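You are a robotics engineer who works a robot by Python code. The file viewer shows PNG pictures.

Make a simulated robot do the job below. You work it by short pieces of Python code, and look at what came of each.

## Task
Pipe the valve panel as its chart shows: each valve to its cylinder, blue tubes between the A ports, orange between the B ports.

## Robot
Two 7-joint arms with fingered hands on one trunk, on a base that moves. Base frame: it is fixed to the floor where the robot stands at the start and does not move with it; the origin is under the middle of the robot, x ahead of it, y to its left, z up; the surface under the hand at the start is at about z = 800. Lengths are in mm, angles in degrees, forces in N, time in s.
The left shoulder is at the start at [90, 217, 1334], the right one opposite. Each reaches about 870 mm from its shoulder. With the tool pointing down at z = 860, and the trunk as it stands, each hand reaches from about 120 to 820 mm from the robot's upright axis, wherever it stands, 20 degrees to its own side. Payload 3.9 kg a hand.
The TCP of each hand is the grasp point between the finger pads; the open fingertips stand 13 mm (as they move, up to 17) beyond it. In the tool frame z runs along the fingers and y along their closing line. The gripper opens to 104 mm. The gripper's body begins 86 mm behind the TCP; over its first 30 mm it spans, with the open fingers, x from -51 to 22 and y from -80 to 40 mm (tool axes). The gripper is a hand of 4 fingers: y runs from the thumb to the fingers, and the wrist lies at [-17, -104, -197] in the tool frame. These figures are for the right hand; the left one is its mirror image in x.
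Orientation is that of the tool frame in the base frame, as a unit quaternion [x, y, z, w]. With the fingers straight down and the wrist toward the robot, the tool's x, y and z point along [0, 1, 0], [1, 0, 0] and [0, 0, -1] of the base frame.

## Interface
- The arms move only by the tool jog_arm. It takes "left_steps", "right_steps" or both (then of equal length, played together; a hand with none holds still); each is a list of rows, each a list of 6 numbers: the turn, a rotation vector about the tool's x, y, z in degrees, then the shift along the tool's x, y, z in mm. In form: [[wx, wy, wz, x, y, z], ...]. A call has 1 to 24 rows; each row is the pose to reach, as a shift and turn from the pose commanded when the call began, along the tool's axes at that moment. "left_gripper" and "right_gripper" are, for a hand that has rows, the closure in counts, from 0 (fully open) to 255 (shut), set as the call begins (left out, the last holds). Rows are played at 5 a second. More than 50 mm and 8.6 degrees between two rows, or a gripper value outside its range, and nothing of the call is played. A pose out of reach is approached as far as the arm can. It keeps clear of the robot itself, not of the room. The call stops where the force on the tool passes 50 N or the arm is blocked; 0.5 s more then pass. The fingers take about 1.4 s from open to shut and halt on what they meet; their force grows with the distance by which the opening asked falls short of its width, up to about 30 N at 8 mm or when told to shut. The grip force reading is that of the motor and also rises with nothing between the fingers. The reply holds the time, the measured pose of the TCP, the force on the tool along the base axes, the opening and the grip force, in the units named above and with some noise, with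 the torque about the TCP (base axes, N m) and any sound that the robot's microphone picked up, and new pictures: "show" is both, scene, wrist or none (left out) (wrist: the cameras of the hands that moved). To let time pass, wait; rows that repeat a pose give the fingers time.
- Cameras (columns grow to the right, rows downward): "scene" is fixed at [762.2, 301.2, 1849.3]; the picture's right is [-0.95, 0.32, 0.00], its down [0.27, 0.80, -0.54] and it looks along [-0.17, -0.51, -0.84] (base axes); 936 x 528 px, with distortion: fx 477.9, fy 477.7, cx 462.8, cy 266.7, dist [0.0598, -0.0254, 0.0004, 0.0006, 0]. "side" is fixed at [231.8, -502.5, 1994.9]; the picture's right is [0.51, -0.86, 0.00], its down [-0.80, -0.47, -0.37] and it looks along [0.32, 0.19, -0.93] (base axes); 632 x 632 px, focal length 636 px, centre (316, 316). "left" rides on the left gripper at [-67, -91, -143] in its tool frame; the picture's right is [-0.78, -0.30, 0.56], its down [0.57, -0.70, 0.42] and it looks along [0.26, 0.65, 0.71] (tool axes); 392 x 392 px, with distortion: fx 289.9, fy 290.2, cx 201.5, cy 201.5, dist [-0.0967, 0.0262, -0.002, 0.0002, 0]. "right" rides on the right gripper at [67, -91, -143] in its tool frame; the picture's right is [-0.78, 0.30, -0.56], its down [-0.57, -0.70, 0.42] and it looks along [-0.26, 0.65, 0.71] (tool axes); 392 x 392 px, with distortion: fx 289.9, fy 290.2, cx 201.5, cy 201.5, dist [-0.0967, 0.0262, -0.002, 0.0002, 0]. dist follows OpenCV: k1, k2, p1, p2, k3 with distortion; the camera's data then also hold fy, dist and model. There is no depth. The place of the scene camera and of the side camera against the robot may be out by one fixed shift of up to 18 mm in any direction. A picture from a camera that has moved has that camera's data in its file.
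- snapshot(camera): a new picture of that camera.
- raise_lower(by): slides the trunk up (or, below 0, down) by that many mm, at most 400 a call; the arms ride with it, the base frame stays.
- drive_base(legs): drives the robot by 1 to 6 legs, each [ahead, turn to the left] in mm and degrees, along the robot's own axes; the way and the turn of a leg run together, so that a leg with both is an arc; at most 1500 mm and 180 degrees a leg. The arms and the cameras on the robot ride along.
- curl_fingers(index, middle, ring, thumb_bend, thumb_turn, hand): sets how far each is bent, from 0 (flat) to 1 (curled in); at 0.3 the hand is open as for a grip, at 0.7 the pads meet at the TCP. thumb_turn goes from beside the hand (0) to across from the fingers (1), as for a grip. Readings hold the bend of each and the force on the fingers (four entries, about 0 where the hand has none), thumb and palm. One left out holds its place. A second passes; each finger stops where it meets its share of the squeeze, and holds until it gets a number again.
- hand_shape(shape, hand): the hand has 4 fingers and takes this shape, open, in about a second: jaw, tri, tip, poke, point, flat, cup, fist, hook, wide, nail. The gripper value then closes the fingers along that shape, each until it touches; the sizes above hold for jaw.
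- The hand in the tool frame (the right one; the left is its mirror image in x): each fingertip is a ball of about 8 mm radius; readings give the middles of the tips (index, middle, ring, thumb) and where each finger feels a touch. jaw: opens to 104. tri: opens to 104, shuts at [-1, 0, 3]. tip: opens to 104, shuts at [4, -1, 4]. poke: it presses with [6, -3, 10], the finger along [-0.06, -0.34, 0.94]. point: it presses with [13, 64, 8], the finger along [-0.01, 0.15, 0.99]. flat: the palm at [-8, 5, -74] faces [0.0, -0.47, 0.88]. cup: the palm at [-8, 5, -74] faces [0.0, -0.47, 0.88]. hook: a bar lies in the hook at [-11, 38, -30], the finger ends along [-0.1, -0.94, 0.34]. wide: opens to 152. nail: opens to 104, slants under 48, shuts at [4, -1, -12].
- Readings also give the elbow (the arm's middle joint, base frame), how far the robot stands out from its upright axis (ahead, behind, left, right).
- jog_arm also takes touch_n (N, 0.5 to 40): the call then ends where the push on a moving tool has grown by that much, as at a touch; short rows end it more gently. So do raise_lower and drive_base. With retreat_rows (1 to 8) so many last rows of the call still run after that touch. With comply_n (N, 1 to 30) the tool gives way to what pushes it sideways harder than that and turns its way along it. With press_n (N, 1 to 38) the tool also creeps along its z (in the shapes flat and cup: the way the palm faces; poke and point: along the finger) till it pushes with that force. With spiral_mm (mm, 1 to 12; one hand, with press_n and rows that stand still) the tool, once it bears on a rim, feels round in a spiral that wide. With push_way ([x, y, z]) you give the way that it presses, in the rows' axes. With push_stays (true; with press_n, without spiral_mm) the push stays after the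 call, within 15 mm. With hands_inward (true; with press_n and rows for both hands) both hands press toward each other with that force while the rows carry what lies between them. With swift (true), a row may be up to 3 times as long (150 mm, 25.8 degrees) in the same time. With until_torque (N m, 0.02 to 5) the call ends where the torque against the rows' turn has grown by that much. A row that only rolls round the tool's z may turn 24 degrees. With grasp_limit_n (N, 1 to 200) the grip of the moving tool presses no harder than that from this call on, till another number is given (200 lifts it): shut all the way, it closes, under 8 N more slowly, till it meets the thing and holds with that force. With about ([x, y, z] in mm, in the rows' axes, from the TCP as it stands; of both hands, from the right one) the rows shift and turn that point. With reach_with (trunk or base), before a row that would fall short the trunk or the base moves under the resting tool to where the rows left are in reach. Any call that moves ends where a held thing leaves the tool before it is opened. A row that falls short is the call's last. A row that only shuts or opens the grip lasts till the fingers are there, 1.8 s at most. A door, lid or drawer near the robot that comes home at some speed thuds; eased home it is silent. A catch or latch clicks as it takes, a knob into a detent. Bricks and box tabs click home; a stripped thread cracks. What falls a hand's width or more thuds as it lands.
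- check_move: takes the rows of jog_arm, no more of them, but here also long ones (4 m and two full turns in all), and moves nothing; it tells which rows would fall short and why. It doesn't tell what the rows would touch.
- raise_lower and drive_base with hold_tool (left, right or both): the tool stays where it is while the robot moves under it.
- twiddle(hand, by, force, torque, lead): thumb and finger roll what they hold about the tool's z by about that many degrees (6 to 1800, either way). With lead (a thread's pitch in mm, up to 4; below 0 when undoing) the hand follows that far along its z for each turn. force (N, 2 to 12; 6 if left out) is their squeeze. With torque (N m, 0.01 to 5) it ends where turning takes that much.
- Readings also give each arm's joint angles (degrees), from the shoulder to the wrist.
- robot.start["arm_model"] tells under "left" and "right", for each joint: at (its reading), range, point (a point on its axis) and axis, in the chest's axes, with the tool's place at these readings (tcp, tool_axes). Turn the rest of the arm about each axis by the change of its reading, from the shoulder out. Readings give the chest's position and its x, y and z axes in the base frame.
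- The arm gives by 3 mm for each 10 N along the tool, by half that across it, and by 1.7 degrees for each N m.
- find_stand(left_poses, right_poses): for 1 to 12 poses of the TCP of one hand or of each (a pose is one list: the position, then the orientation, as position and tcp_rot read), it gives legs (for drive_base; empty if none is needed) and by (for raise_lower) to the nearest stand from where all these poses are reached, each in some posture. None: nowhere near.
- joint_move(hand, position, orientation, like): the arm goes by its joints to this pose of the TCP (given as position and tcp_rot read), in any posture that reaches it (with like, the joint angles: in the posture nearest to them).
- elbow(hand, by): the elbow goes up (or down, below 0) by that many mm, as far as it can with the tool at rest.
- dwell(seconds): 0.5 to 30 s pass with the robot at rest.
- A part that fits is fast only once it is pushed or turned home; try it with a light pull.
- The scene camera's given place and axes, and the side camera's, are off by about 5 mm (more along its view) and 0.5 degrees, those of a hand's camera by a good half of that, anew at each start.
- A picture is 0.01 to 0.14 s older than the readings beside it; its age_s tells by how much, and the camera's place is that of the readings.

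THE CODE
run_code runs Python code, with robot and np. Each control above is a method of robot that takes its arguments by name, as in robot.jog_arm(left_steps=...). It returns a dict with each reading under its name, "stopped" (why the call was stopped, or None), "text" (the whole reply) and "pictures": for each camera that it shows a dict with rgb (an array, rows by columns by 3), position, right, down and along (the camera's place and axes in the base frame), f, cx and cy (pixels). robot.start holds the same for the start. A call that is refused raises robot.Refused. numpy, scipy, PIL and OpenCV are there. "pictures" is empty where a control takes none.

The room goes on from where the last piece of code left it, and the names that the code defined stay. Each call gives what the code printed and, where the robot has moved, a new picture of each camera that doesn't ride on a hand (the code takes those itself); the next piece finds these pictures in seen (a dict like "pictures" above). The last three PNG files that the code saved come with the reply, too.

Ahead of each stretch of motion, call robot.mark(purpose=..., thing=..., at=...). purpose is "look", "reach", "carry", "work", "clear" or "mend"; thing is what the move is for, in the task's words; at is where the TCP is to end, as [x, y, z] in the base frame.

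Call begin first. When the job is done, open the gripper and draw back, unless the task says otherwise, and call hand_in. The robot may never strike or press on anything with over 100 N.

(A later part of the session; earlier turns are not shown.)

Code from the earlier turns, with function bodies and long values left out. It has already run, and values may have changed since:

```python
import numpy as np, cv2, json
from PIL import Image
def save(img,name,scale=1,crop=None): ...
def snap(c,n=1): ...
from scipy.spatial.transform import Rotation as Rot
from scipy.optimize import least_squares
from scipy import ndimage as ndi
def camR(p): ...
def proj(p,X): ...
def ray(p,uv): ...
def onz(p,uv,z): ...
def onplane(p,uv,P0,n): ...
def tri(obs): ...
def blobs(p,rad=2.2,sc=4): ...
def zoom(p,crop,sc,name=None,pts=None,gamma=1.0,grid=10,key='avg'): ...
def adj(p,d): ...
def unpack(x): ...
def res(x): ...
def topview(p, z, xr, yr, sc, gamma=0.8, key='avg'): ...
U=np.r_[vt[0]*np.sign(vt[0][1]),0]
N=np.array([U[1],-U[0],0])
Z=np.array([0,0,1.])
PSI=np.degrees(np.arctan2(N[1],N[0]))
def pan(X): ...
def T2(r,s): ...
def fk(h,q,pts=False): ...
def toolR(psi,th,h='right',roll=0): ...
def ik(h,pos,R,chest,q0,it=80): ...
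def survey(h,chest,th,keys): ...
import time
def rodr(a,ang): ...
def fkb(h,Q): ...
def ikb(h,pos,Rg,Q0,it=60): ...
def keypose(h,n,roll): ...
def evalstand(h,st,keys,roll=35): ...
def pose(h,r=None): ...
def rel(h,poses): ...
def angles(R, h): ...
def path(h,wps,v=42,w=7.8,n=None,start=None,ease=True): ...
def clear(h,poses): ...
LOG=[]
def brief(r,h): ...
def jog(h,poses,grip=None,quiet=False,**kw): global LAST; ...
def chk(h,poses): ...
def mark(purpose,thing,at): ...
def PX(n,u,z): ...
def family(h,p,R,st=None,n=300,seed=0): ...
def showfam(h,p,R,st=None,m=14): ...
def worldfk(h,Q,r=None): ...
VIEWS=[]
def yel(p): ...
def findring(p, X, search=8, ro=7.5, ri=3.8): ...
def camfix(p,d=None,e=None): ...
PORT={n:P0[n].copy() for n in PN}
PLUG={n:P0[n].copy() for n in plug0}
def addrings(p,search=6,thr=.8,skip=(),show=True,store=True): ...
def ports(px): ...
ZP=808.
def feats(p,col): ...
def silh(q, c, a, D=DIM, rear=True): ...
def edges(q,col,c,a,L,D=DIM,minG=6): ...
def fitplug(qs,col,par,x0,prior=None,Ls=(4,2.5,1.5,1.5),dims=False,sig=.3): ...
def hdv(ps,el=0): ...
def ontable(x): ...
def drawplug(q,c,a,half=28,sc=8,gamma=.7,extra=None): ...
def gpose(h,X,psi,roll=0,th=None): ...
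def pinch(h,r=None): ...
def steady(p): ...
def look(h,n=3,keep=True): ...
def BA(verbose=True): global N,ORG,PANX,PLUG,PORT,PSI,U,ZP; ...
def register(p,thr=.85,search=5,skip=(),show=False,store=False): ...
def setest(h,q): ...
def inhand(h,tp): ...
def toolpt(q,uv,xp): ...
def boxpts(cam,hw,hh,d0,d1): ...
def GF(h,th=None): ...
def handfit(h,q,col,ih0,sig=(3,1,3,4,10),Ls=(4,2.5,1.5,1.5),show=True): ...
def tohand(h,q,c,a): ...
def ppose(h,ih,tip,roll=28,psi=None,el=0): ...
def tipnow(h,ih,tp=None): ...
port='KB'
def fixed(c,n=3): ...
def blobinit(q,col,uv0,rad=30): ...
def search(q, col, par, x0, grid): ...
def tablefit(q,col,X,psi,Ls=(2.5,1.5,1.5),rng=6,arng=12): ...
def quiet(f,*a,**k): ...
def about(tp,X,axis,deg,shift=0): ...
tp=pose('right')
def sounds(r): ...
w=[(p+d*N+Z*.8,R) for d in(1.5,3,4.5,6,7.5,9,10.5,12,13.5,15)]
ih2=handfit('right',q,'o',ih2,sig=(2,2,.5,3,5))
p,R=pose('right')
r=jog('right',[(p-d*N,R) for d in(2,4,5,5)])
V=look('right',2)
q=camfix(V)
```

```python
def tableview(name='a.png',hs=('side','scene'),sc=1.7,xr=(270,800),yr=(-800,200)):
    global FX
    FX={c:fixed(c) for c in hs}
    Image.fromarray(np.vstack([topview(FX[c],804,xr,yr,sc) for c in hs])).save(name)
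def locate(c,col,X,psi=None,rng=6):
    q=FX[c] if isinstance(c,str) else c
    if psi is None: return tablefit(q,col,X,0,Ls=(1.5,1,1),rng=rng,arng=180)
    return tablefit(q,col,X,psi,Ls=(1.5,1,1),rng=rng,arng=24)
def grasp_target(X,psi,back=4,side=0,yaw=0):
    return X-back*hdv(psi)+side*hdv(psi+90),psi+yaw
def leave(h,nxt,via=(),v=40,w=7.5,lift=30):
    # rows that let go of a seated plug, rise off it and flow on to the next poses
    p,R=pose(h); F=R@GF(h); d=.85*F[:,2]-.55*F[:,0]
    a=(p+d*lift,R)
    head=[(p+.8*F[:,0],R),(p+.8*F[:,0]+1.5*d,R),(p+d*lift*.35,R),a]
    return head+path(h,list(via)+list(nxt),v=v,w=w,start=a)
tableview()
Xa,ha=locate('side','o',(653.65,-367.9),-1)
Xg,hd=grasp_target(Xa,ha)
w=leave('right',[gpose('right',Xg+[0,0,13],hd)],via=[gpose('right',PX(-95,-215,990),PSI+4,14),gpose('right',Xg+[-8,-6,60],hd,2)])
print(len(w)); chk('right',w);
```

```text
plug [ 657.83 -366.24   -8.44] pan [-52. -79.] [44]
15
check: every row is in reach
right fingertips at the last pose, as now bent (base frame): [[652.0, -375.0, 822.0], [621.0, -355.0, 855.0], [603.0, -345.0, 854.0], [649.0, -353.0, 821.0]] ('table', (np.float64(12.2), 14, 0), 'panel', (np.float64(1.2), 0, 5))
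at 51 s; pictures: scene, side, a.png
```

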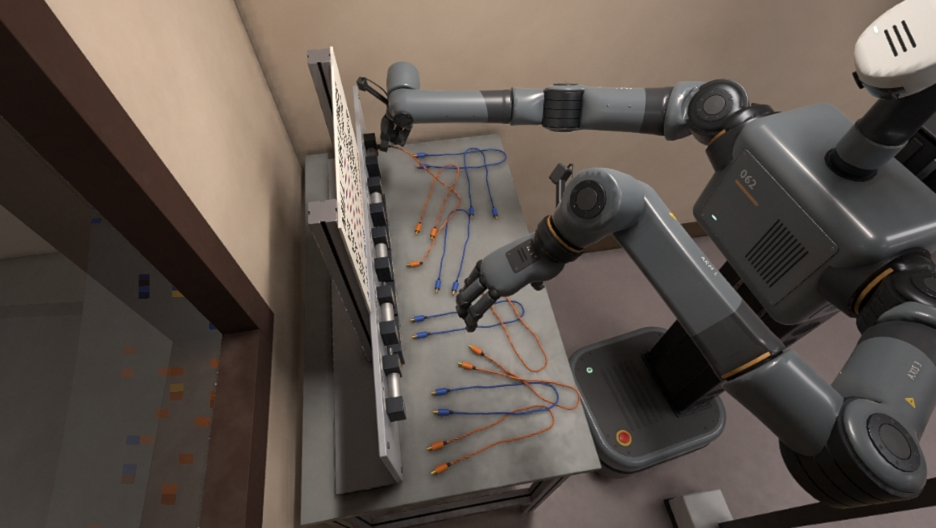

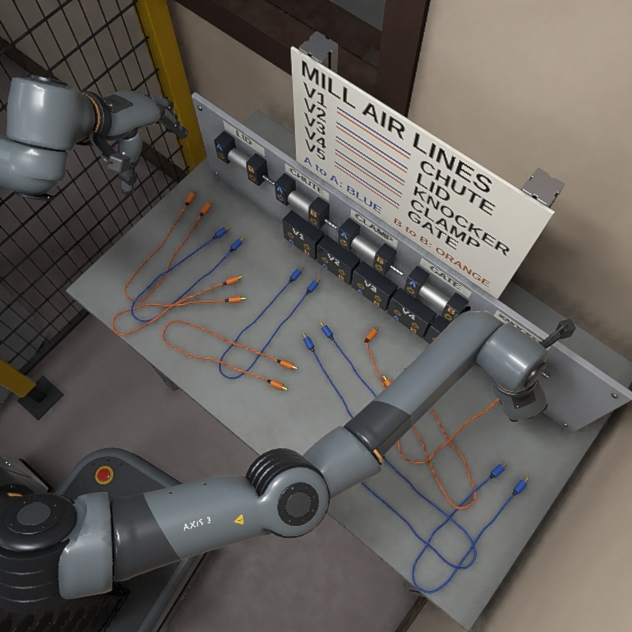

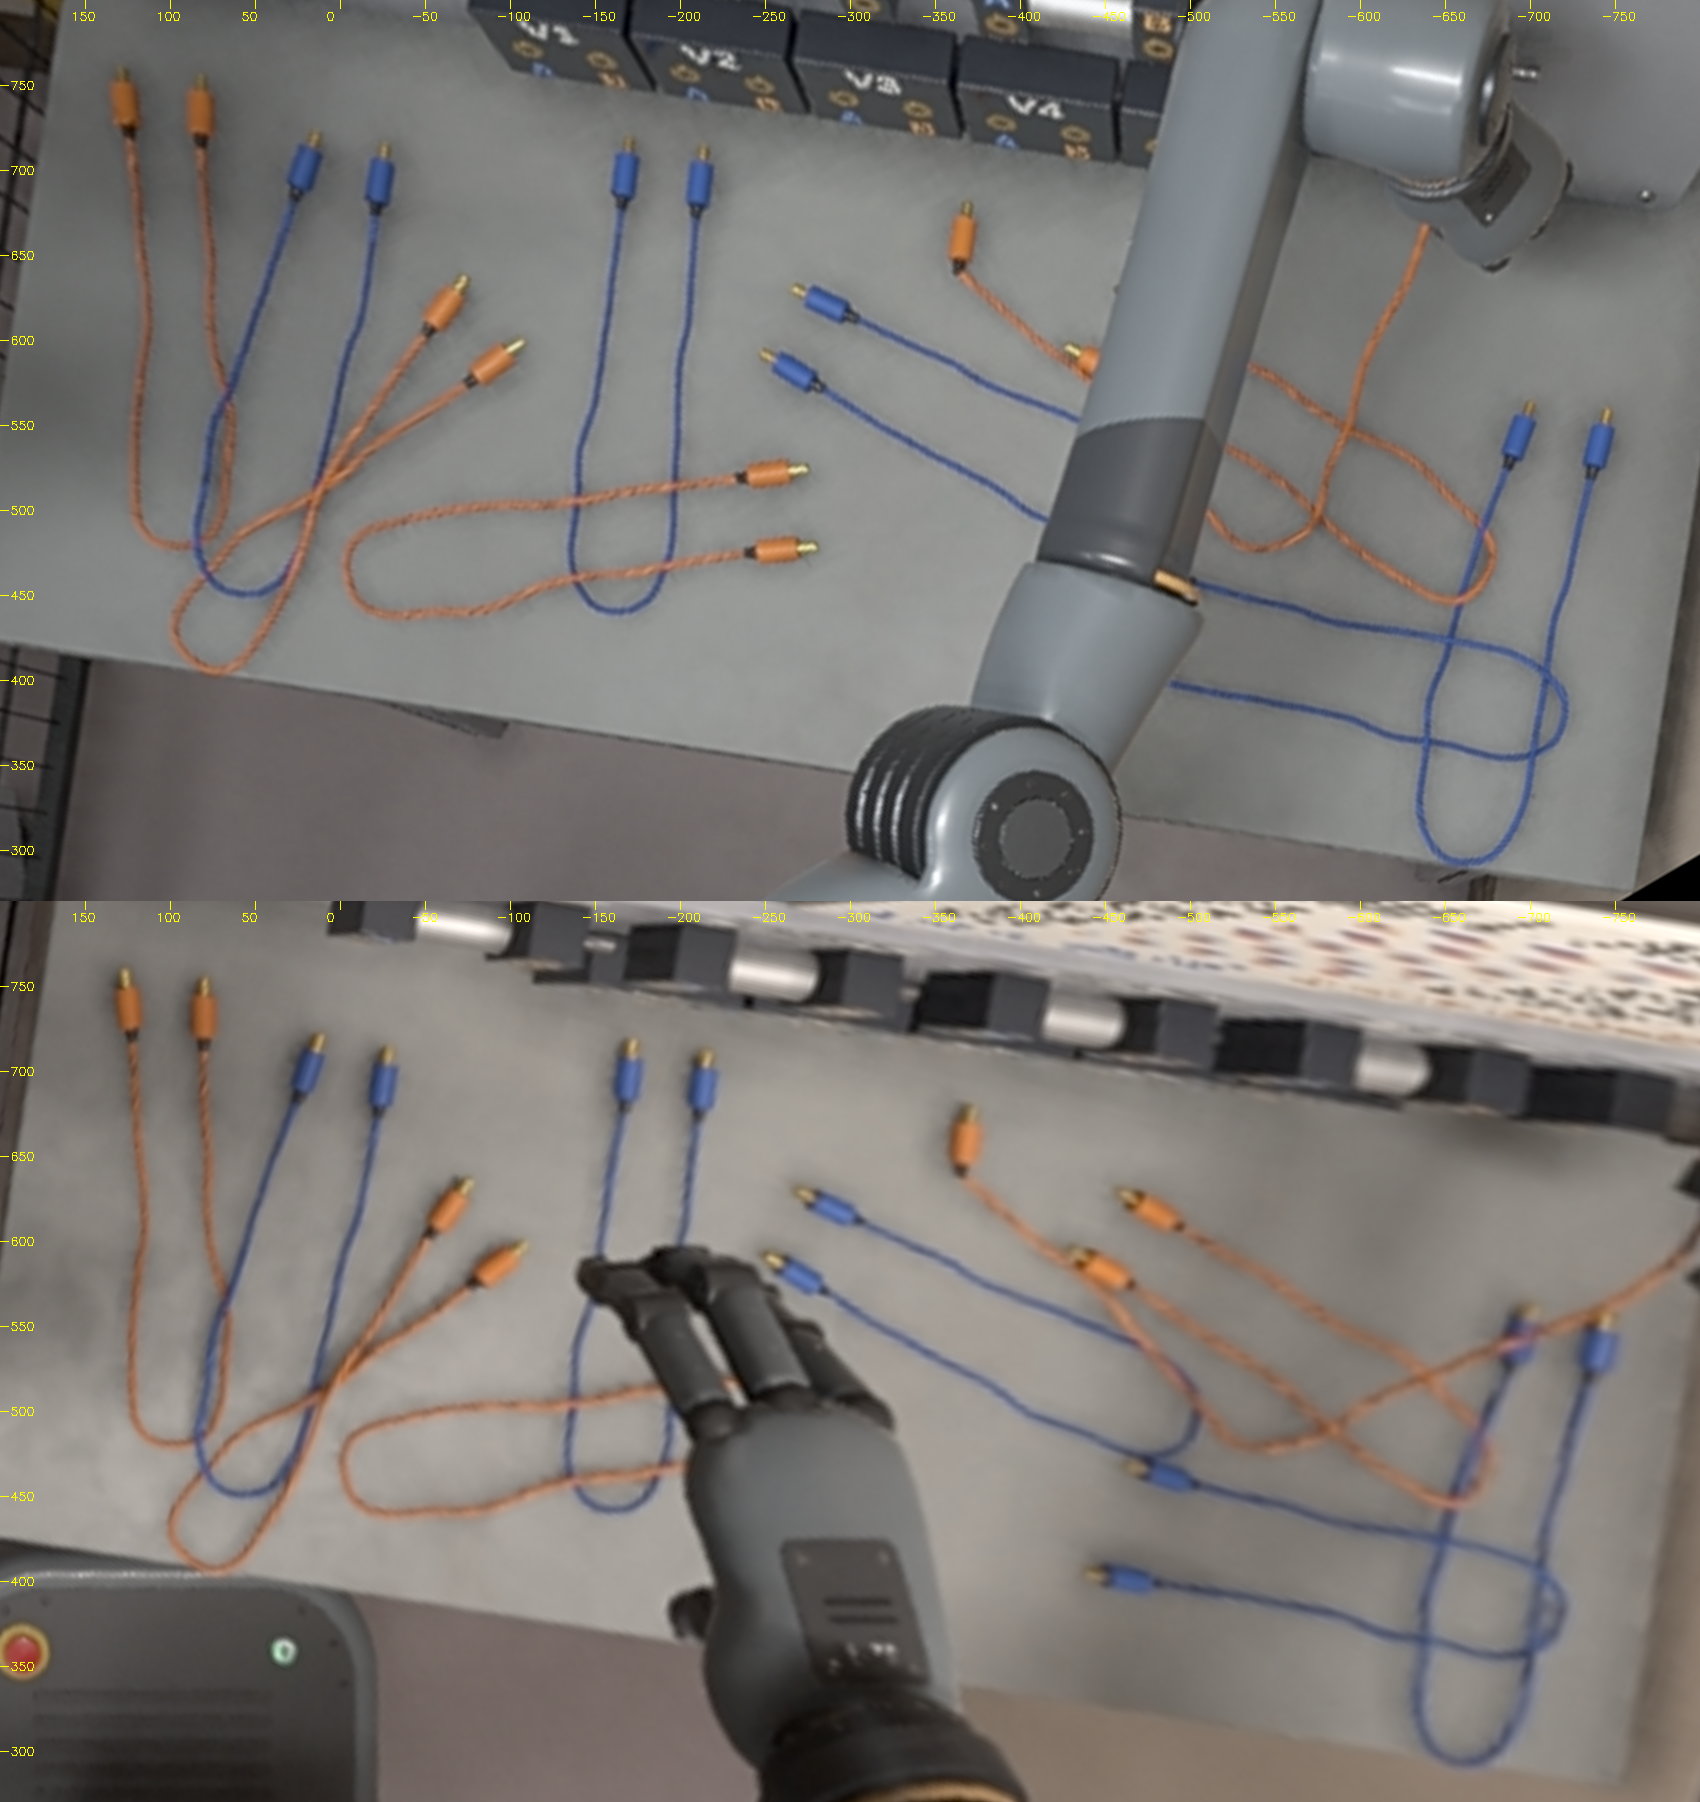

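```python
OPEN=202
def seeplug(h,col,X,psi,name=None):
    V=look(h,2); q=register(V,thr=.85); setest(h,q)
    X,psi=tablefit(q,col,X,psi,rng=4.5,arng=6)
    return q,X,psi
def descend(h,X,psi,back=5,side=0,yaw=0):
    Xg,hd=grasp_target(X,psi,back,side,yaw)
    r=jog(h,[gpose(h,Xg+[0,0,dz],hd) for dz in(9,5.5,3.5,2,.7,-.6,-1.9,-3.2)],touch_n=3)
    print('   pinch height over plug axis',round(pinch(h)[2]-ZP,1),'off',(pinch(h)-Xg)[:2].round(1))
    return r
def shut(h,col,X,psi):
    p,R=pose(h); dn=(R.T@(-Z)).round(3).tolist()
    r=jog(h,[(p,R)]*4,grip=255,grasp_limit_n=16,press_n=3,push_way=dn)
    V=look(h,2); q=register(V); setest(h,q)
    X,psi=tablefit(q,col,X,psi,rng=4.5,arng=12); ih=tohand(h,q,X,hdv(psi)); print('  gripped',ih.round(2))
    return q,ih,drawplug(q,X,hdv(psi),half=45,sc=6,gamma=.55)
Xg,hd=grasp_target(Xa,ha,5)
w=leave('right',[gpose('right',Xg+[0,0,13],hd)],via=[gpose('right',PX(-95,-215,990),PSI+4,14),gpose('right',Xg+[-8,-6,60],hd,2)])
mark('reach','other plug of the orange tube',gpose('right',Xg,hd)[0])
r=jog('right',w,grip=OPEN)
q,Xa,ha=seeplug('right','o',Xa,ha); im1=drawplug(q,Xa,hdv(ha),half=45,sc=6,gamma=.55)
print(tohand('right',q,Xa,hdv(ha)).round(1))
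r=descend('right',Xa,ha)
Image.fromarray(im1).save('a.png')
```

```text
t=55.6 stop=None right pos=[ 650.  -366.7  806.6] pan=[-59.4 -80.8 806.6] F=[-0.6, 0.0, -0.7] T=[-0.02, 0.0, 0.02] w=23.3 gf=0.1 ff=[0.0, 0.1, 0.0, 0.0, 0.1, 0.1]
   tips [9.3, 18.2, -12.3] [1.0, -20.2, -13.4] q [36.1, 33.5, -47.1, 65.3, 13.7, -90.0, 153.3] chest z 1240.5
   extra {"right joints allow a turn about the tool's z of": [50.0, -120.0]}
  reg ['3A', '4A', '4B', '5A', '5B'] shift [ 0.61 -0.09 -0.27  0.02 -0.01 -0.07] res [0.  0.1 0.1 0.1 0.2]
  plug [ 657.69 -365.76   -8.26] pan [-52. -79.] [36]
[  6.8   0.7 -10.7   0.5   0. ]
t=57.9 stop=stopped in row 8 (right hand): the force on the tool changed by as much as was asked; the commanded pose now lies on the row's line, as far along as the tool got right pos=[ 654.3 -366.7  796.2] pan=[-55.1 -80.1 796.2] F=[1.0, -0.1, 2.2] T=[0.03, 0.04, -0.01] w=22.7 gf=0.1 ff=[0.0, 0.1, 0.0, 0.0, 1.9, 0.0]
   tips [9.3, 18.2, -12.3] [0.8, -19.3, -13.0] q [36.8, 32.1, -48.0, 62.0, 13.2, -87.9, 153.2] chest z 1241.1
   extra {'right_touch': [None, None, None, [-3.8, -12.4, -5.2]], "right joints allow a turn about the tool's z of": [50.0, -120.0], 'stopped in row 8 (right hand)': "the force on the tool changed by as much as was asked; the commanded pose now lies on the row's line, as far along as the tool got"}
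   pinch height over plug axis 0.9 off [ 1.2 -0.2]
at 58 s; pictures: scene, side, a.png
```

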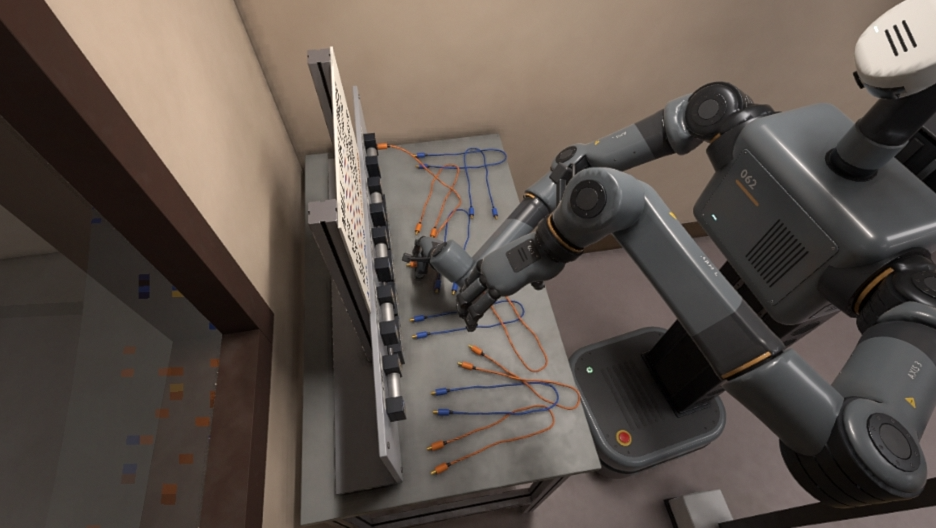

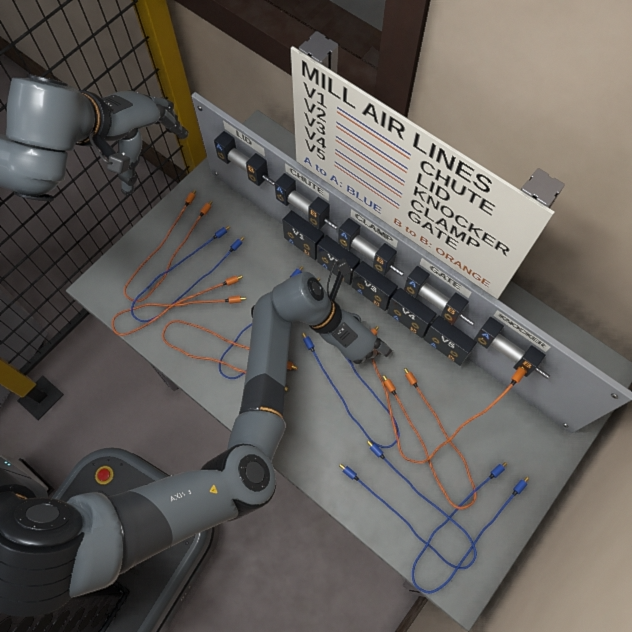

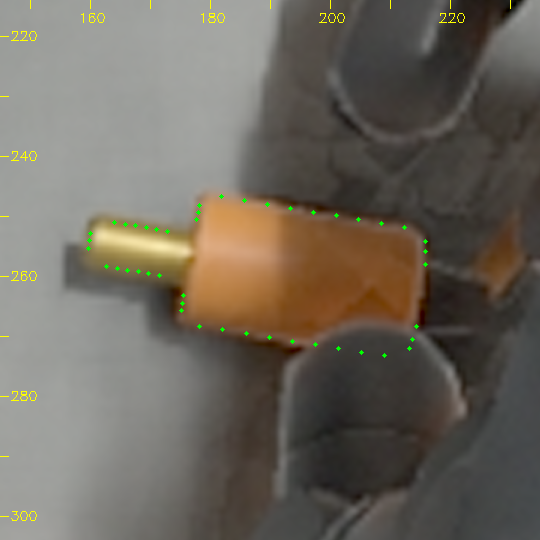

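```python
IHN={'right':np.array([1.3,.5,0,-3.5,0]),'left':np.array([1.3,-.5,0,3.5,0])}
def ihnom(h,ih):
    sg=1 if h=='right' else -1
    return np.array([ih[0]+1.2,2.7*sg,-1.,1.5*sg,0])
def aim(h,col,port,ih0,thr=.8):
    V=look(h,3); q=register(V,thr=thr); setest(h,q)
    x0=search(q,col,inhand(h,q['tp']),ih0,[np.arange(-3,3.1,1.5),np.arange(-3,3.1,1.5),[0],[-6,0,6],[0]])
    x0[2]=ih0[2]
    free=handfit(h,q,col,x0,sig=(3,3,3,6,20),Ls=(2.5,1.5,1.5),show=False)
    ih=handfit(h,q,col,x0,sig=(3,3,.2,6,2.5),Ls=(2.5,1.5,1.5))
    t_,a_=tipnow(h,ih); print('  free fit',free.round(1),'tip rel port',(pan(t_)-pan(PORT[port]))[0].round(2),'axis',np.degrees([a_@U,a_@Z]).round(1))
    c,a=inhand(h,q['tp'])(ih)
    im=drawplug(q,c,a,half=45,sc=6,gamma=.55)
    u0=proj(q,PORT[port])[0]
    im2=zoom(q,(u0[0]-40,u0[1]-45,int(u0[0]-40)+90,int(u0[1]-45)+90),6,gamma=.55,pts=proj(q,np.array([PORT[port]-k*N for k in(0,10,20,30)])))
    return q,ih,np.hstack([im2,im])
q,ih,im1=shut('right','o',Xa,ha)
port='3B'; ih=ihnom('right',ih); p,R=pose('right')
w=path('right',[(p+[0,0,22],R),ppose('right',ih,PORT[port]-28*N)],v=20,w=6.5)
chk('right',w)
mark('carry','orange tube plug to V3 B',ppose('right',ih,PORT[port]+10.7*N)[0])
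r=jog('right',w,grip=255,grasp_limit_n=26)
q,ih,im2=aim('right','o',port,ih)
Image.fromarray(np.hstack([im1,im2])).save('a.png')
```

```text
t=60.2 stop=None right pos=[ 655.  -365.7  796.4] pan=[-54.6 -79.  796.4] F=[1.0, 0.2, 4.8] T=[0.02, 0.02, -0.01] w=7.8 gf=16.1 ff=[14.3, 0.0, 0.0, 0.0, 17.8, 0.1]
   tips [8.0, 7.9, -13.3] [-0.1, -14.4, -14.7] q [36.9, 32.0, -48.1, 61.6, 13.1, -87.8, 153.2] chest z 1241.1
   extra {'left_mean force': [0.23, 0.0, 0.03], 'right_mean force': [0.3, 0.05, 3.45], 'right_touch': [[5.4, 4.1, -11.3], None, None, [0.9, -8.4, -8.9]], "right joints allow a turn about the tool's z of": [50.0, -120.0]}
  reg ['4A', '4B', '5A', '5B'] shift [-0.02  0.23 -0.38  0.02 -0.   -0.03] res [0.1 0.1 0.4 0.1]
  plug [ 6.5742e+02 -3.6249e+02 -4.5000e-01] pan [-53. -76.] [23]
  gripped [ 2.71  1.78 -0.22  7.74  0.19]
check: every row is in reach
right fingertips at the last pose, as now bent (base frame): [[657.0, -351.0, 850.0], [625.0, -347.0, 887.0], [607.0, -337.0, 889.0], [658.0, -330.0, 860.0]] ('table', (np.float64(10.7), 0, 0), 'panel', (np.float64(22.9), 2, 18))
t=62.0 stop=None right pos=[ 659.9 -335.5  841.3] pan=[-54.3 -48.4 841.3] F=[-0.8, -0.2, 1.5] T=[-0.01, -0.01, 0.02] w=5.6 gf=11.6 ff=[11.4, 0.1, 0.1, 0.0, 12.0, 0.1]
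   tips [7.9, 8.4, -12.3] [-1.6, -13.6, -13.0] q [31.1, 36.9, -29.2, 77.2, 31.3, -86.6, 147.1] chest z 1240.9
   extra {'right_touch': [[5.6, 2.2, -11.6], None, None, [2.7, -8.2, -10.7]], "right joints allow a turn about the tool's z of": [70.0, -200.0]}
  reg ['3A', '4A', '5A'] shift [ 0.19 -0.01 -0.57  0.02 -0.   -0.03] res [0.1 0.1 0.1]
  in hand [ 2.83  3.48 -1.03  5.67 -1.79] [18]
  free fit [ 3.   2.3 -3.6 10.5  8.5] tip rel port [-29.27   2.54  -1.14] axis [4.7 0.3]
at 62 s; pictures: scene, side, a.png
```

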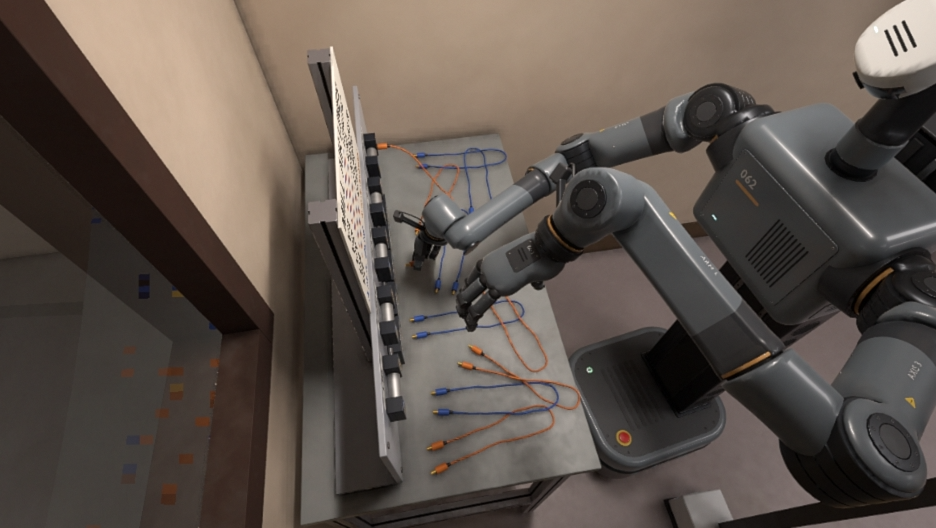

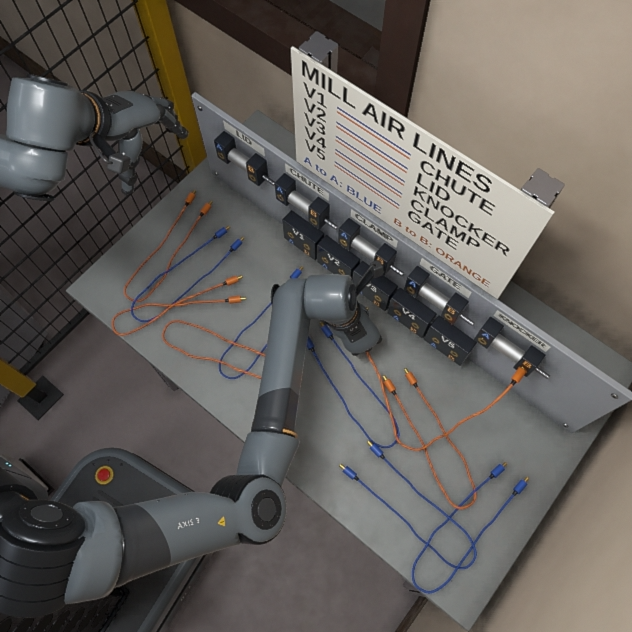

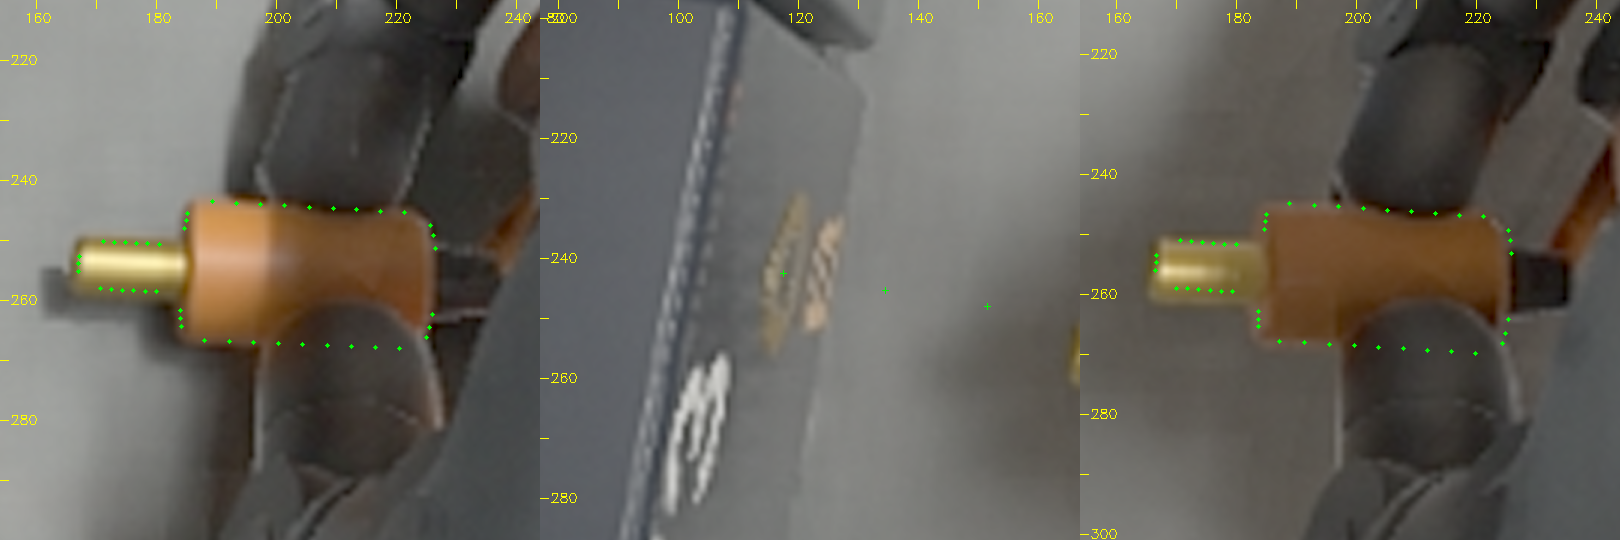

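```python
V=look('right',8,keep=False); q=register(V,thr=.7); setest('right',q)
def norm(p,crop,sc):
    im=zoom(p,crop,sc,gamma=1,grid=5).astype(np.float32); return np.clip(im*255/np.percentile(im,98),0,255).astype(np.uint8)
Image.fromarray(np.vstack([np.hstack([norm(V,(158,238,206,274),16),norm(VIEWS[19],(155,236,203,272),16)]),np.hstack([norm(VIEWS[18],(155,236,203,272),16),norm(VIEWS[14],(155,238,203,274),16)])])).save('a.png')
```

```text
reg ['3A', '3B', '4A', '4B', '5A'] shift [ 0.08  0.12 -0.52  0.02 -0.   -0.02] res [0.1 0.1 0.  0.  0.1]
at 62 s; pictures: a.png
```

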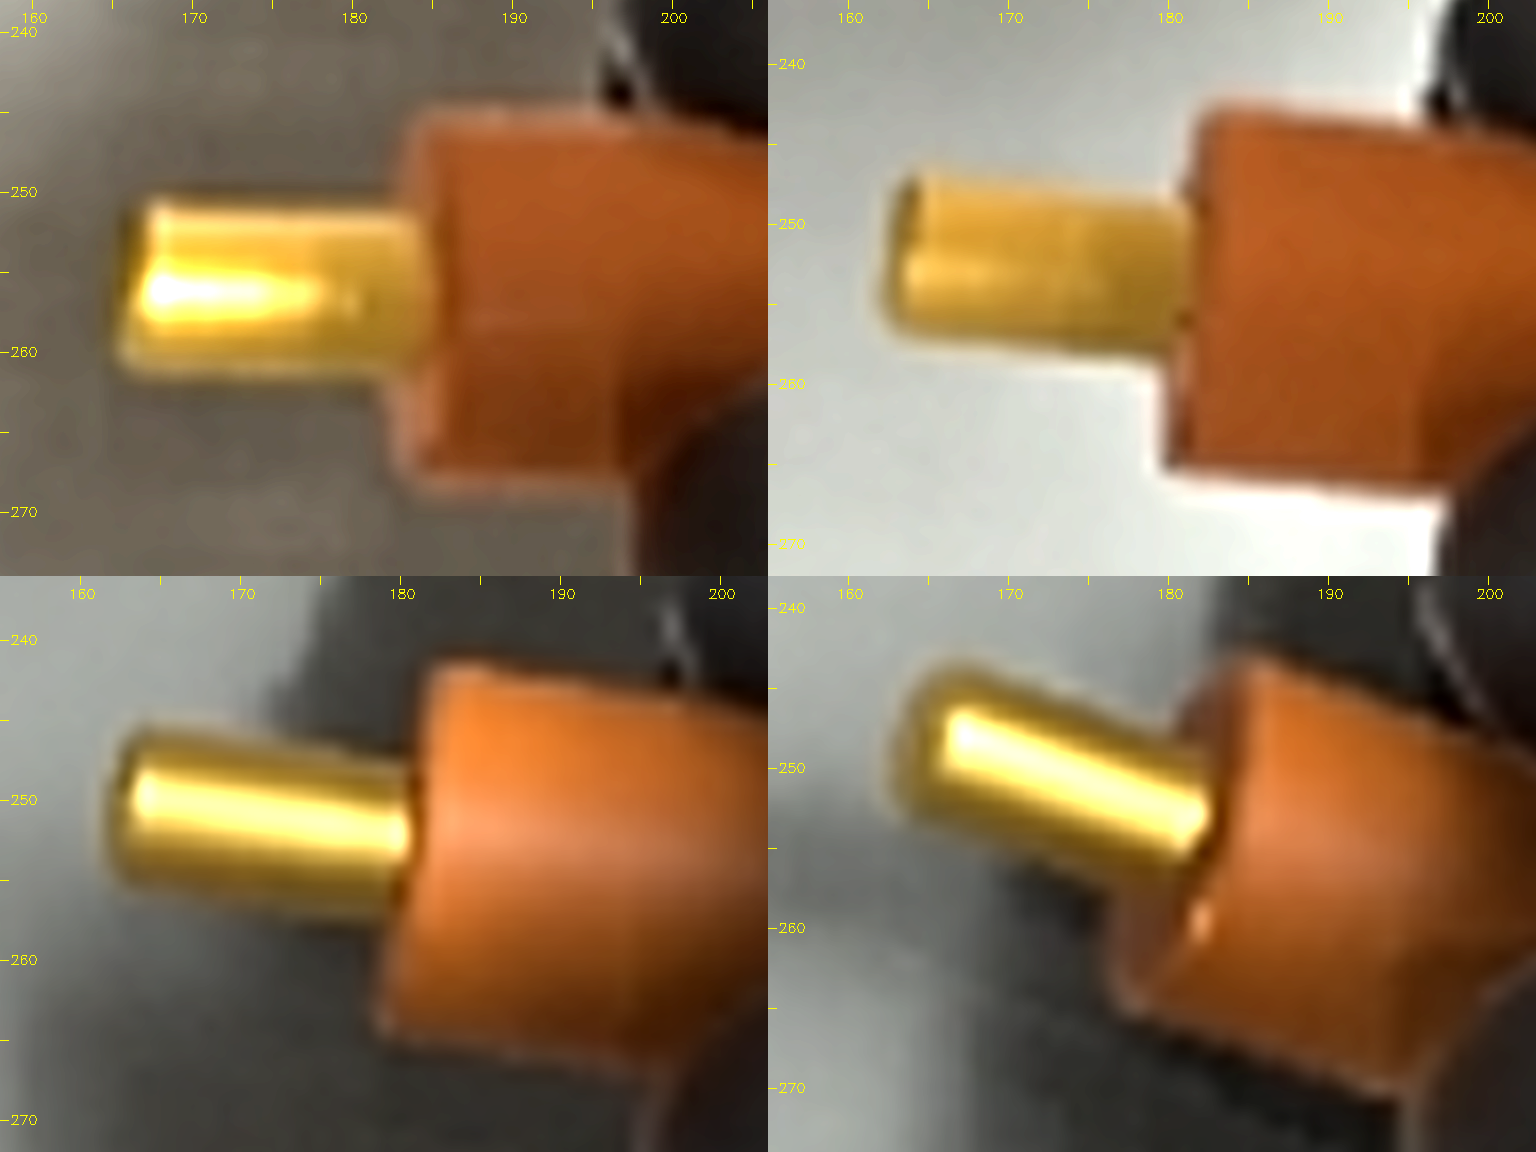

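```python
from scipy.special import ndtr
PD=dict(rb=6.9,hb=11.8,rp=2.9,lp=10.7,fil=.6,ch=.8,sy=.45,sc=.8,k=.5)
def ycc(a): return np.stack([.299*a[...,0]+.587*a[...,1]+.114*a[...,2],.5*a[...,2]-.169*a[...,0]-.331*a[...,1],.5*a[...,0]-.419*a[...,1]-.081*a[...,2]],-1)
class PF:
    def __init__(s,q,c,a,smin=5.5):
        s.q=q; v=q['position']-c; t=np.cross(a,v); t/=np.linalg.norm(t)
        uv=proj(q,np.array([c+a*u+t*k for u in(smin-2,28) for k in(-12,12)]))
        x0,y0=np.floor(uv.min(0)).astype(int); x1,y1=np.ceil(uv.max(0)).astype(int)
        gx,gy=np.meshgrid(np.arange(x0,x1+1),np.arange(y0,y1+1)); s.sh=gx.shape; s.box=(x0,y0,x1+1,y1+1)
        s.D=ray(q,np.c_[gx.ravel(),gy.ravel()]); s.I=ycc(q['avg'][y0:y1+1,x0:x1+1]).reshape(-1,3)
        S,T,_,_,px=s.st(c,a); s.px=px
        s.m=((S>smin)&(S<14.8)&(np.abs(T)<9))|((S>smin)&(S<25.2)&(np.abs(T)<5.2))
        s.S0,s.T0=S,T
    def st(s,c,a):
        o=s.q['position']; v=o-c; cs=v@a; v=v-a*cs; d=np.linalg.norm(v); v/=d; t=np.cross(a,v)
        X=o+s.D*(-d/(s.D@v))[:,None]-c
        return X@a,X@t,cs,d,d/s.q['f']
    def basis(s,c,a,P,sig):
        S,T,cs,d,px=s.st(c,a); g=sig*px; H=lambda z: ndtr(z/g)
        rb,hb,rp,lp=P['rb'],P['hb'],P['rp'],P['lp']
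        tf=(cs-hb)/d; tt=(cs-hb-lp)/d
        w=np.sqrt(np.maximum(rb*rb-T*T,.3)); wp=np.sqrt(np.maximum(rp*rp-T*T,.2))
        inb=H(rb-np.abs(T)); inp=H(rp-np.abs(T))
        side=inb*H(hb-P['fil']-w*tf-S)
        rim=inb*H(hb-w*tf-S-P['fil']*.5*(1-w/rb)); allb=inb*H(hb+w*abs(tf)-S-P['fil']*.5*(1-w/rb))
        pin=inp*H(S-(hb-wp*tf))*H(hb+lp+wp*abs(tt)*.7-S-P['ch']*(1-wp/rp)); pins=inp*H(S-(hb-wp*tf))*H(hb+lp-P['ch']-wp*tt-S)
        pin=np.minimum(pin,1-rim); pins=np.minimum(pins,pin)
        face=np.maximum(allb-rim-pin*allb,0); band=np.maximum(rim-side,0); bg=np.maximum(1-rim-face-pin,0)
        B=[]; hat=lambda z,n:[np.maximum(0,1-np.abs(z-k)*(n-1)/2) for k in np.linspace(-1,1,n)]
        tb=np.clip(T/rb,-1,1); tp=np.clip(T/rp,-1,1); sp=(S-17)/5
        B+=[side*h_ for h_ in hat(tb,6)]+[side*(S-8)/4*h_ for h_ in hat(tb,2)]
        B+=[band*h_ for h_ in hat(tb,2)]+[face*h_ for h_ in hat(tb,2)]
        B+=[pins*h_ for h_ in hat(tp,6)]+[pins*sp*h_ for h_ in hat(tp,3)]+[(pin-pins)*h_ for h_ in hat(tp,2)]
        sb=np.clip((s.S0-15)/10,-1,1)
        B+=[bg*h1*h2 for h1 in hat(sb,4) for h2 in hat(np.clip(s.T0/7,-1,1),3)]
        return np.array(B).T
    def res(s,c,a,P,img=False):
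        out=[]; M=np.zeros_like(s.I)
        for chs,sig in(((0,),P['sy']),((1,2),P['sc'])):
            B=s.basis(c,a,P,sig)
            if chs==(0,):
                Bi=B.reshape(*s.sh,-1); B=(Bi+P['k']*(Bi-ndi.gaussian_filter(Bi,(1,1,0),mode='nearest'))).reshape(B.shape)
            Bm=B[s.m]; Y=s.I[s.m][:,chs]; mu=Y.mean(0)
            co=np.linalg.solve(Bm.T@Bm+.02*np.eye(B.shape[1]),Bm.T@(Y-mu)); M[:,chs]=B@co+mu
            out.append(((Bm@co+mu-Y)*(1 if chs==(0,) else 1.5)).ravel())
        return M if img else np.concatenate(out)
    def show(s,c,a,P,sc=10):
        def rgb(M):
            M=M.reshape(*s.sh,3); r=np.stack([M[...,0]+1.402*M[...,2],M[...,0]-.344*M[...,1]-.714*M[...,2],M[...,0]+1.772*M[...,1]],-1)
            r=r*s.m.reshape(s.sh)[...,None]; return cv2.resize(np.clip(r*1.3,0,255).astype(np.uint8),None,fx=sc,fy=sc,interpolation=cv2.INTER_NEAREST)
        im=np.vstack([rgb(s.I),rgb(s.res(c,a,P,True))]); o=np.zeros((720,460,3),np.uint8); o[:min(720,im.shape[0]),:min(460,im.shape[1])]=im[:720,:460]; return o
def photofit(q,par,x0,sig,P=None,free=(),xp=None):
    P=dict(P or PD); x0=np.array(x0,float); pf=PF(q,*par(x0)); n=len(x0); xp=x0 if xp is None else np.array(xp,float)
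    def f(x):
        P.update(zip(free,x[n:])); return np.r_[pf.res(*par(x[:n]),P)/8,(x[:n]-xp)/np.array(sig)]
    s=least_squares(f,np.r_[x0,[P[k] for k in free]],loss='soft_l1',diff_step=None,x_scale=np.r_[[.1]*n,[.1]*len(free)],max_nfev=40)
    f(s.x); return s.x,pf,P,float(np.sqrt(np.mean((s.fun[:-n]*8)**2)))
TB=[]
for i,X,psi in((2,PLUG['O4a'],-8.2),(6,(653.65,-367.9),-.8),(7,(640.6,-401.6),-7),(8,(640.6,-401.6),-7),(9,(640.6,-400.4),-1),(16,(606,-611.8),-7),(20,None,None),(24,(657.7,-365.8),-8),(25,(657.7,-365.8),-8)):
    if X is None or i>=len(VIEWS): continue
    qq=quiet(register,VIEWS[i]); X,psi=quiet(tablefit,qq,'o',X,psi,rng=3,arng=6)
    t0=time.time(); x,pf,P,rms=photofit(qq,ontable,[X[0],X[1],psi,0,0],[5,5,10,.01,.01],free=list(PD))
    print(i,x.round(2),round(rms,1),round(time.time()-t0,1)); TB.append((qq,x[:5],x[5:],rms,pf.show(*ontable(x[:5]),P)))
print(list(PD),len(VIEWS))
Image.fromarray(np.hstack([t[4] for t in TB[:4]])).save('a.png')
```

```text
2 [ 6.4377e+02 -3.5699e+02 -9.4800e+00 -0.0000e+00 -0.0000e+00  7.1500e+00
  2.4460e+01  4.5400e+00  1.0890e+01  2.6000e-01  1.2700e+00  1.0700e+00
  1.2900e+00  4.9000e-01] 3.6 6.1
6 [ 6.5117e+02 -3.6697e+02 -1.9800e+00 -0.0000e+00  0.0000e+00  6.9700e+00
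  1.4270e+01  3.6200e+00  1.0040e+01  3.3000e-01 -3.0800e+00  2.2000e-01
  1.2900e+00 -1.0400e+00] 4.0 3.2
7 [ 6.3901e+02 -4.0120e+02 -6.7600e+00 -0.0000e+00 -0.0000e+00  7.0500e+00
  1.3160e+01  3.8500e+00  1.0700e+01  5.9000e-01  7.0000e-01  2.5000e-01
  1.2700e+00 -5.5000e-01] 4.4 6.1
8 [ 6.2188e+02 -3.9823e+02 -7.7600e+00 -0.0000e+00 -0.0000e+00  7.1800e+00
  3.0460e+01  4.3300e+00  1.2400e+01  2.2000e-01  2.3500e+00  1.2500e+00
  1.3300e+00  3.7000e-01] 4.6 7.5
9 [ 6.3720e+02 -4.0006e+02 -1.2300e+00  0.0000e+00 -0.0000e+00  6.9100e+00
  1.5150e+01  2.7200e+00  9.9800e+00  7.2000e-01 -4.3000e-01  2.8000e-01
  1.2400e+00 -1.3000e-01] 5.7 2.2
16 [ 5.9746e+02 -6.0970e+02 -7.5100e+00 -0.0000e+00 -0.0000e+00  7.0500e+00
  2.1060e+01  3.9800e+00  1.2330e+01  2.2000e-01  2.4200e+00  7.3000e-01
  1.3500e+00 -6.2000e-01] 3.8 8.1
Traceback (most recent call last):
  File "code54", line 63, in <module>
    t0=time.time(); x,pf,P,rms=photofit(qq,ontable,[X[0],X[1],psi,0,0],[5,5,10,.01,.01],free=list(PD))
                               ~~~~~~~~^^^^^^^^^^^^^^^^^^^^^^^^^^^^^^^^^^^^^^^^^^^^^^^^^^^^^^^^^^^^^^^
  File "code54", line 57, in photofit
    s=least_squares(f,np.r_[x0,[P[k] for k in free]],loss='soft_l1',diff_step=None,x_scale=np.r_[[.1]*n,[.1]*len(free)],max_nfev=40)
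  File "code54", line 56, in f
    P.update(zip(free,x[n:])); return np.r_[pf.res(*par(x[:n]),P)/8,(x[:n]-xp)/np.array(sig)]
                                            ~~~~~~^^^^^^^^^^^^^^^
  File "code54", line 44, in res
    Bm=B[s.m]; Y=s.I[s.m][:,chs]; mu=Y.mean(0)
                 ~~~^^^^^
IndexError: boolean index did not match indexed array along axis 0; size of axis is 0 but size of corresponding boolean axis is 775
at 62 s; pictures: none, as the robot has not moved
```

```python
np.set_printoptions(suppress=True,linewidth=160)
PD=dict(rb=7.,hb=11.8,rp=3.,lp=10.7,fil=.6,ch=.8,sy=.45,sc=1.25,k=.4)
ims=[]
for qq,x5,_,_,_ in TB:
    X,psi=quiet(tablefit,qq,'o',onz(qq,proj(qq,ontable(x5)[0]+hdv(x5[2])*(_ is None))[0],ZP)[0],x5[2],rng=1.5,arng=0) if False else (None,None)
T2=[]
for i,X,psi in((2,PLUG['O4a'],-8.2),(6,(653.65,-367.9),-.8),(7,(640.6,-401.6),-7),(8,(640.6,-401.6),-7),(9,(640.6,-400.4),-1),(16,(606,-611.8),-7),(17,(605,-608.8),2.5)):
    qq=quiet(register,VIEWS[i]); X,psi=quiet(tablefit,qq,'o',X,psi,rng=3,arng=6)
    x,pf,P,rms=photofit(qq,ontable,[X[0],X[1],psi,0,0],[5,5,10,.01,30])
    print(i,(x-[X[0],X[1],psi,0,0]).round(2),round(rms,1)); T2.append(pf.show(*ontable(x),P))
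qv=quiet(register,VIEWS[19])
for qq,i0 in((qv,[5.16,2.71,-1,1.5,0]),(q,[2.9,3.4,-1,6.5,1]),(q,[2.9,3.4,-1,9,6]),(q,[2.9,3.4,-1,5,-3])):
    x,pf,P,rms=photofit(qq,inhand('right',qq['tp']),i0,[5,5,.05,30,30]); print('hand',x.round(2),round(rms,1)); T2.append(pf.show(*inhand('right',qq['tp'])(x),P))
Image.fromarray(np.hstack([T2[k] for k in(3,6,7,8)])).save('a.png')
```

```text
2 [ 0.17  0.39 -1.25 -0.   -0.37] 4.9
6 [ 0.43  0.58  0.23 -0.    2.2 ] 4.7
7 [ 0.26 -0.14  0.99  0.    1.1 ] 5.0
8 [ 0.14  0.05 -0.41  0.    0.45] 5.8
9 [ 0.39 -0.01  0.41  0.    0.52] 5.6
16 [ 0.17  0.08 -0.15  0.   -0.27] 4.9
17 [ 0.3   0.23 -0.2   0.   -0.48] 5.0
hand [ 5.42  2.45 -1.01  3.35 -1.11] 1.5
hand [ 3.64  2.85 -1.    9.82  1.3 ] 3.2
hand [ 3.63  2.85 -1.    9.83  1.28] 3.2
hand [ 3.64  2.82 -1.    9.9   1.24] 3.1
at 62 s; pictures: a.png
```

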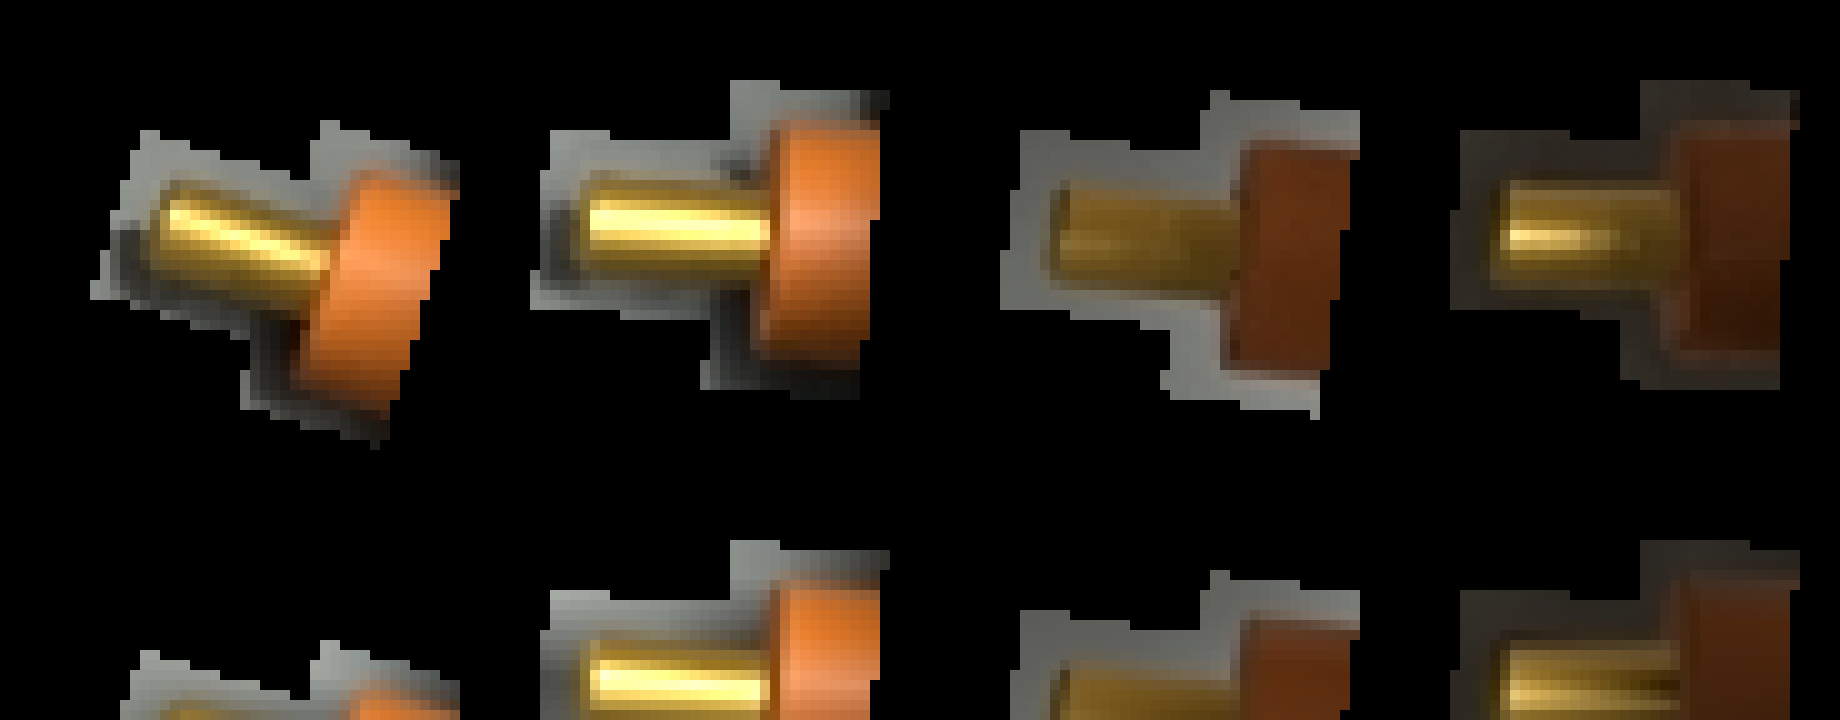

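```python
ih=np.array([3.64,2.84,-1,9.85,1.3]); LT=22.5
def camgap(h,tp):
    p,R=tp; sg=1 if h=='right' else -1
    al=np.array([-.262*sg,.648,.714]); ri=np.array([-.776,.298*sg,-.556*sg]); dn=np.cross(al,ri)
    c=np.array([66.6*sg,-91,-142.6])-18*al
    X=pan(p+np.array([c+a*9.5*ri+b*9.5*dn+d*13*al for a in(-1,1) for b in(-1,1) for d in(-1,1)])@R.T)
    return 'cam n max',X[:,0].max().round(1),'z',X[:,2].min().round(),X[:,2].max().round(),'u',X[:,1].mean().round()
for el,dy in((0,0),(3,0),(3,3),(0,3)):
    tp=ppose('right',ih,PORT[port]+10.7*N,28,PSI+dy,el); print(el,dy,camgap('right',tp),clear('right',[tp])[2:])
print('KB actual',camgap('right',pose('right',LOG[-8]) ), [ (i,l.get('heard')) for i,l in enumerate(LOG) if l.get('heard')],len(LOG))
# where is the panel plate? check with the hand views: screw head at the plate's lower right, and the plate's top edge
im=zoom(q,(0,60,200,392),3,gamma=.6,pts=proj(q,np.array([PX(30,u,z) for u in(-25,-55,-85) for z in(891,1009,1030,1053)]+[PX(0,u,z) for u in(-27,-53,-75) for z in(891,1009)])))
Image.fromarray(im).save('a.png')
```

```text
0 0 ('cam n max', np.float64(35.0), 'z', np.float64(1023.0), np.float64(1054.0), 'u', np.float64(-56.0)) ('panel', (np.float64(-5.5), 0, 19))
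3 0 ('cam n max', np.float64(24.7), 'z', np.float64(1024.0), np.float64(1054.0), 'u', np.float64(-56.0)) ('panel', (np.float64(0.6), 0, 5))
3 3 ('cam n max', np.float64(25.3), 'z', np.float64(1024.0), np.float64(1054.0), 'u', np.float64(-56.0)) ('panel', (np.float64(2.0), 0, 5))
0 3 ('cam n max', np.float64(35.6), 'z', np.float64(1023.0), np.float64(1054.0), 'u', np.float64(-55.0)) ('panel', (np.float64(-5.8), 0, 19))
KB actual ('cam n max', np.float64(11.6), 'z', np.float64(1145.0), np.float64(1175.0), 'u', np.float64(-343.0)) [(24, 'snap')] 30
at 62 s; pictures: a.png
```

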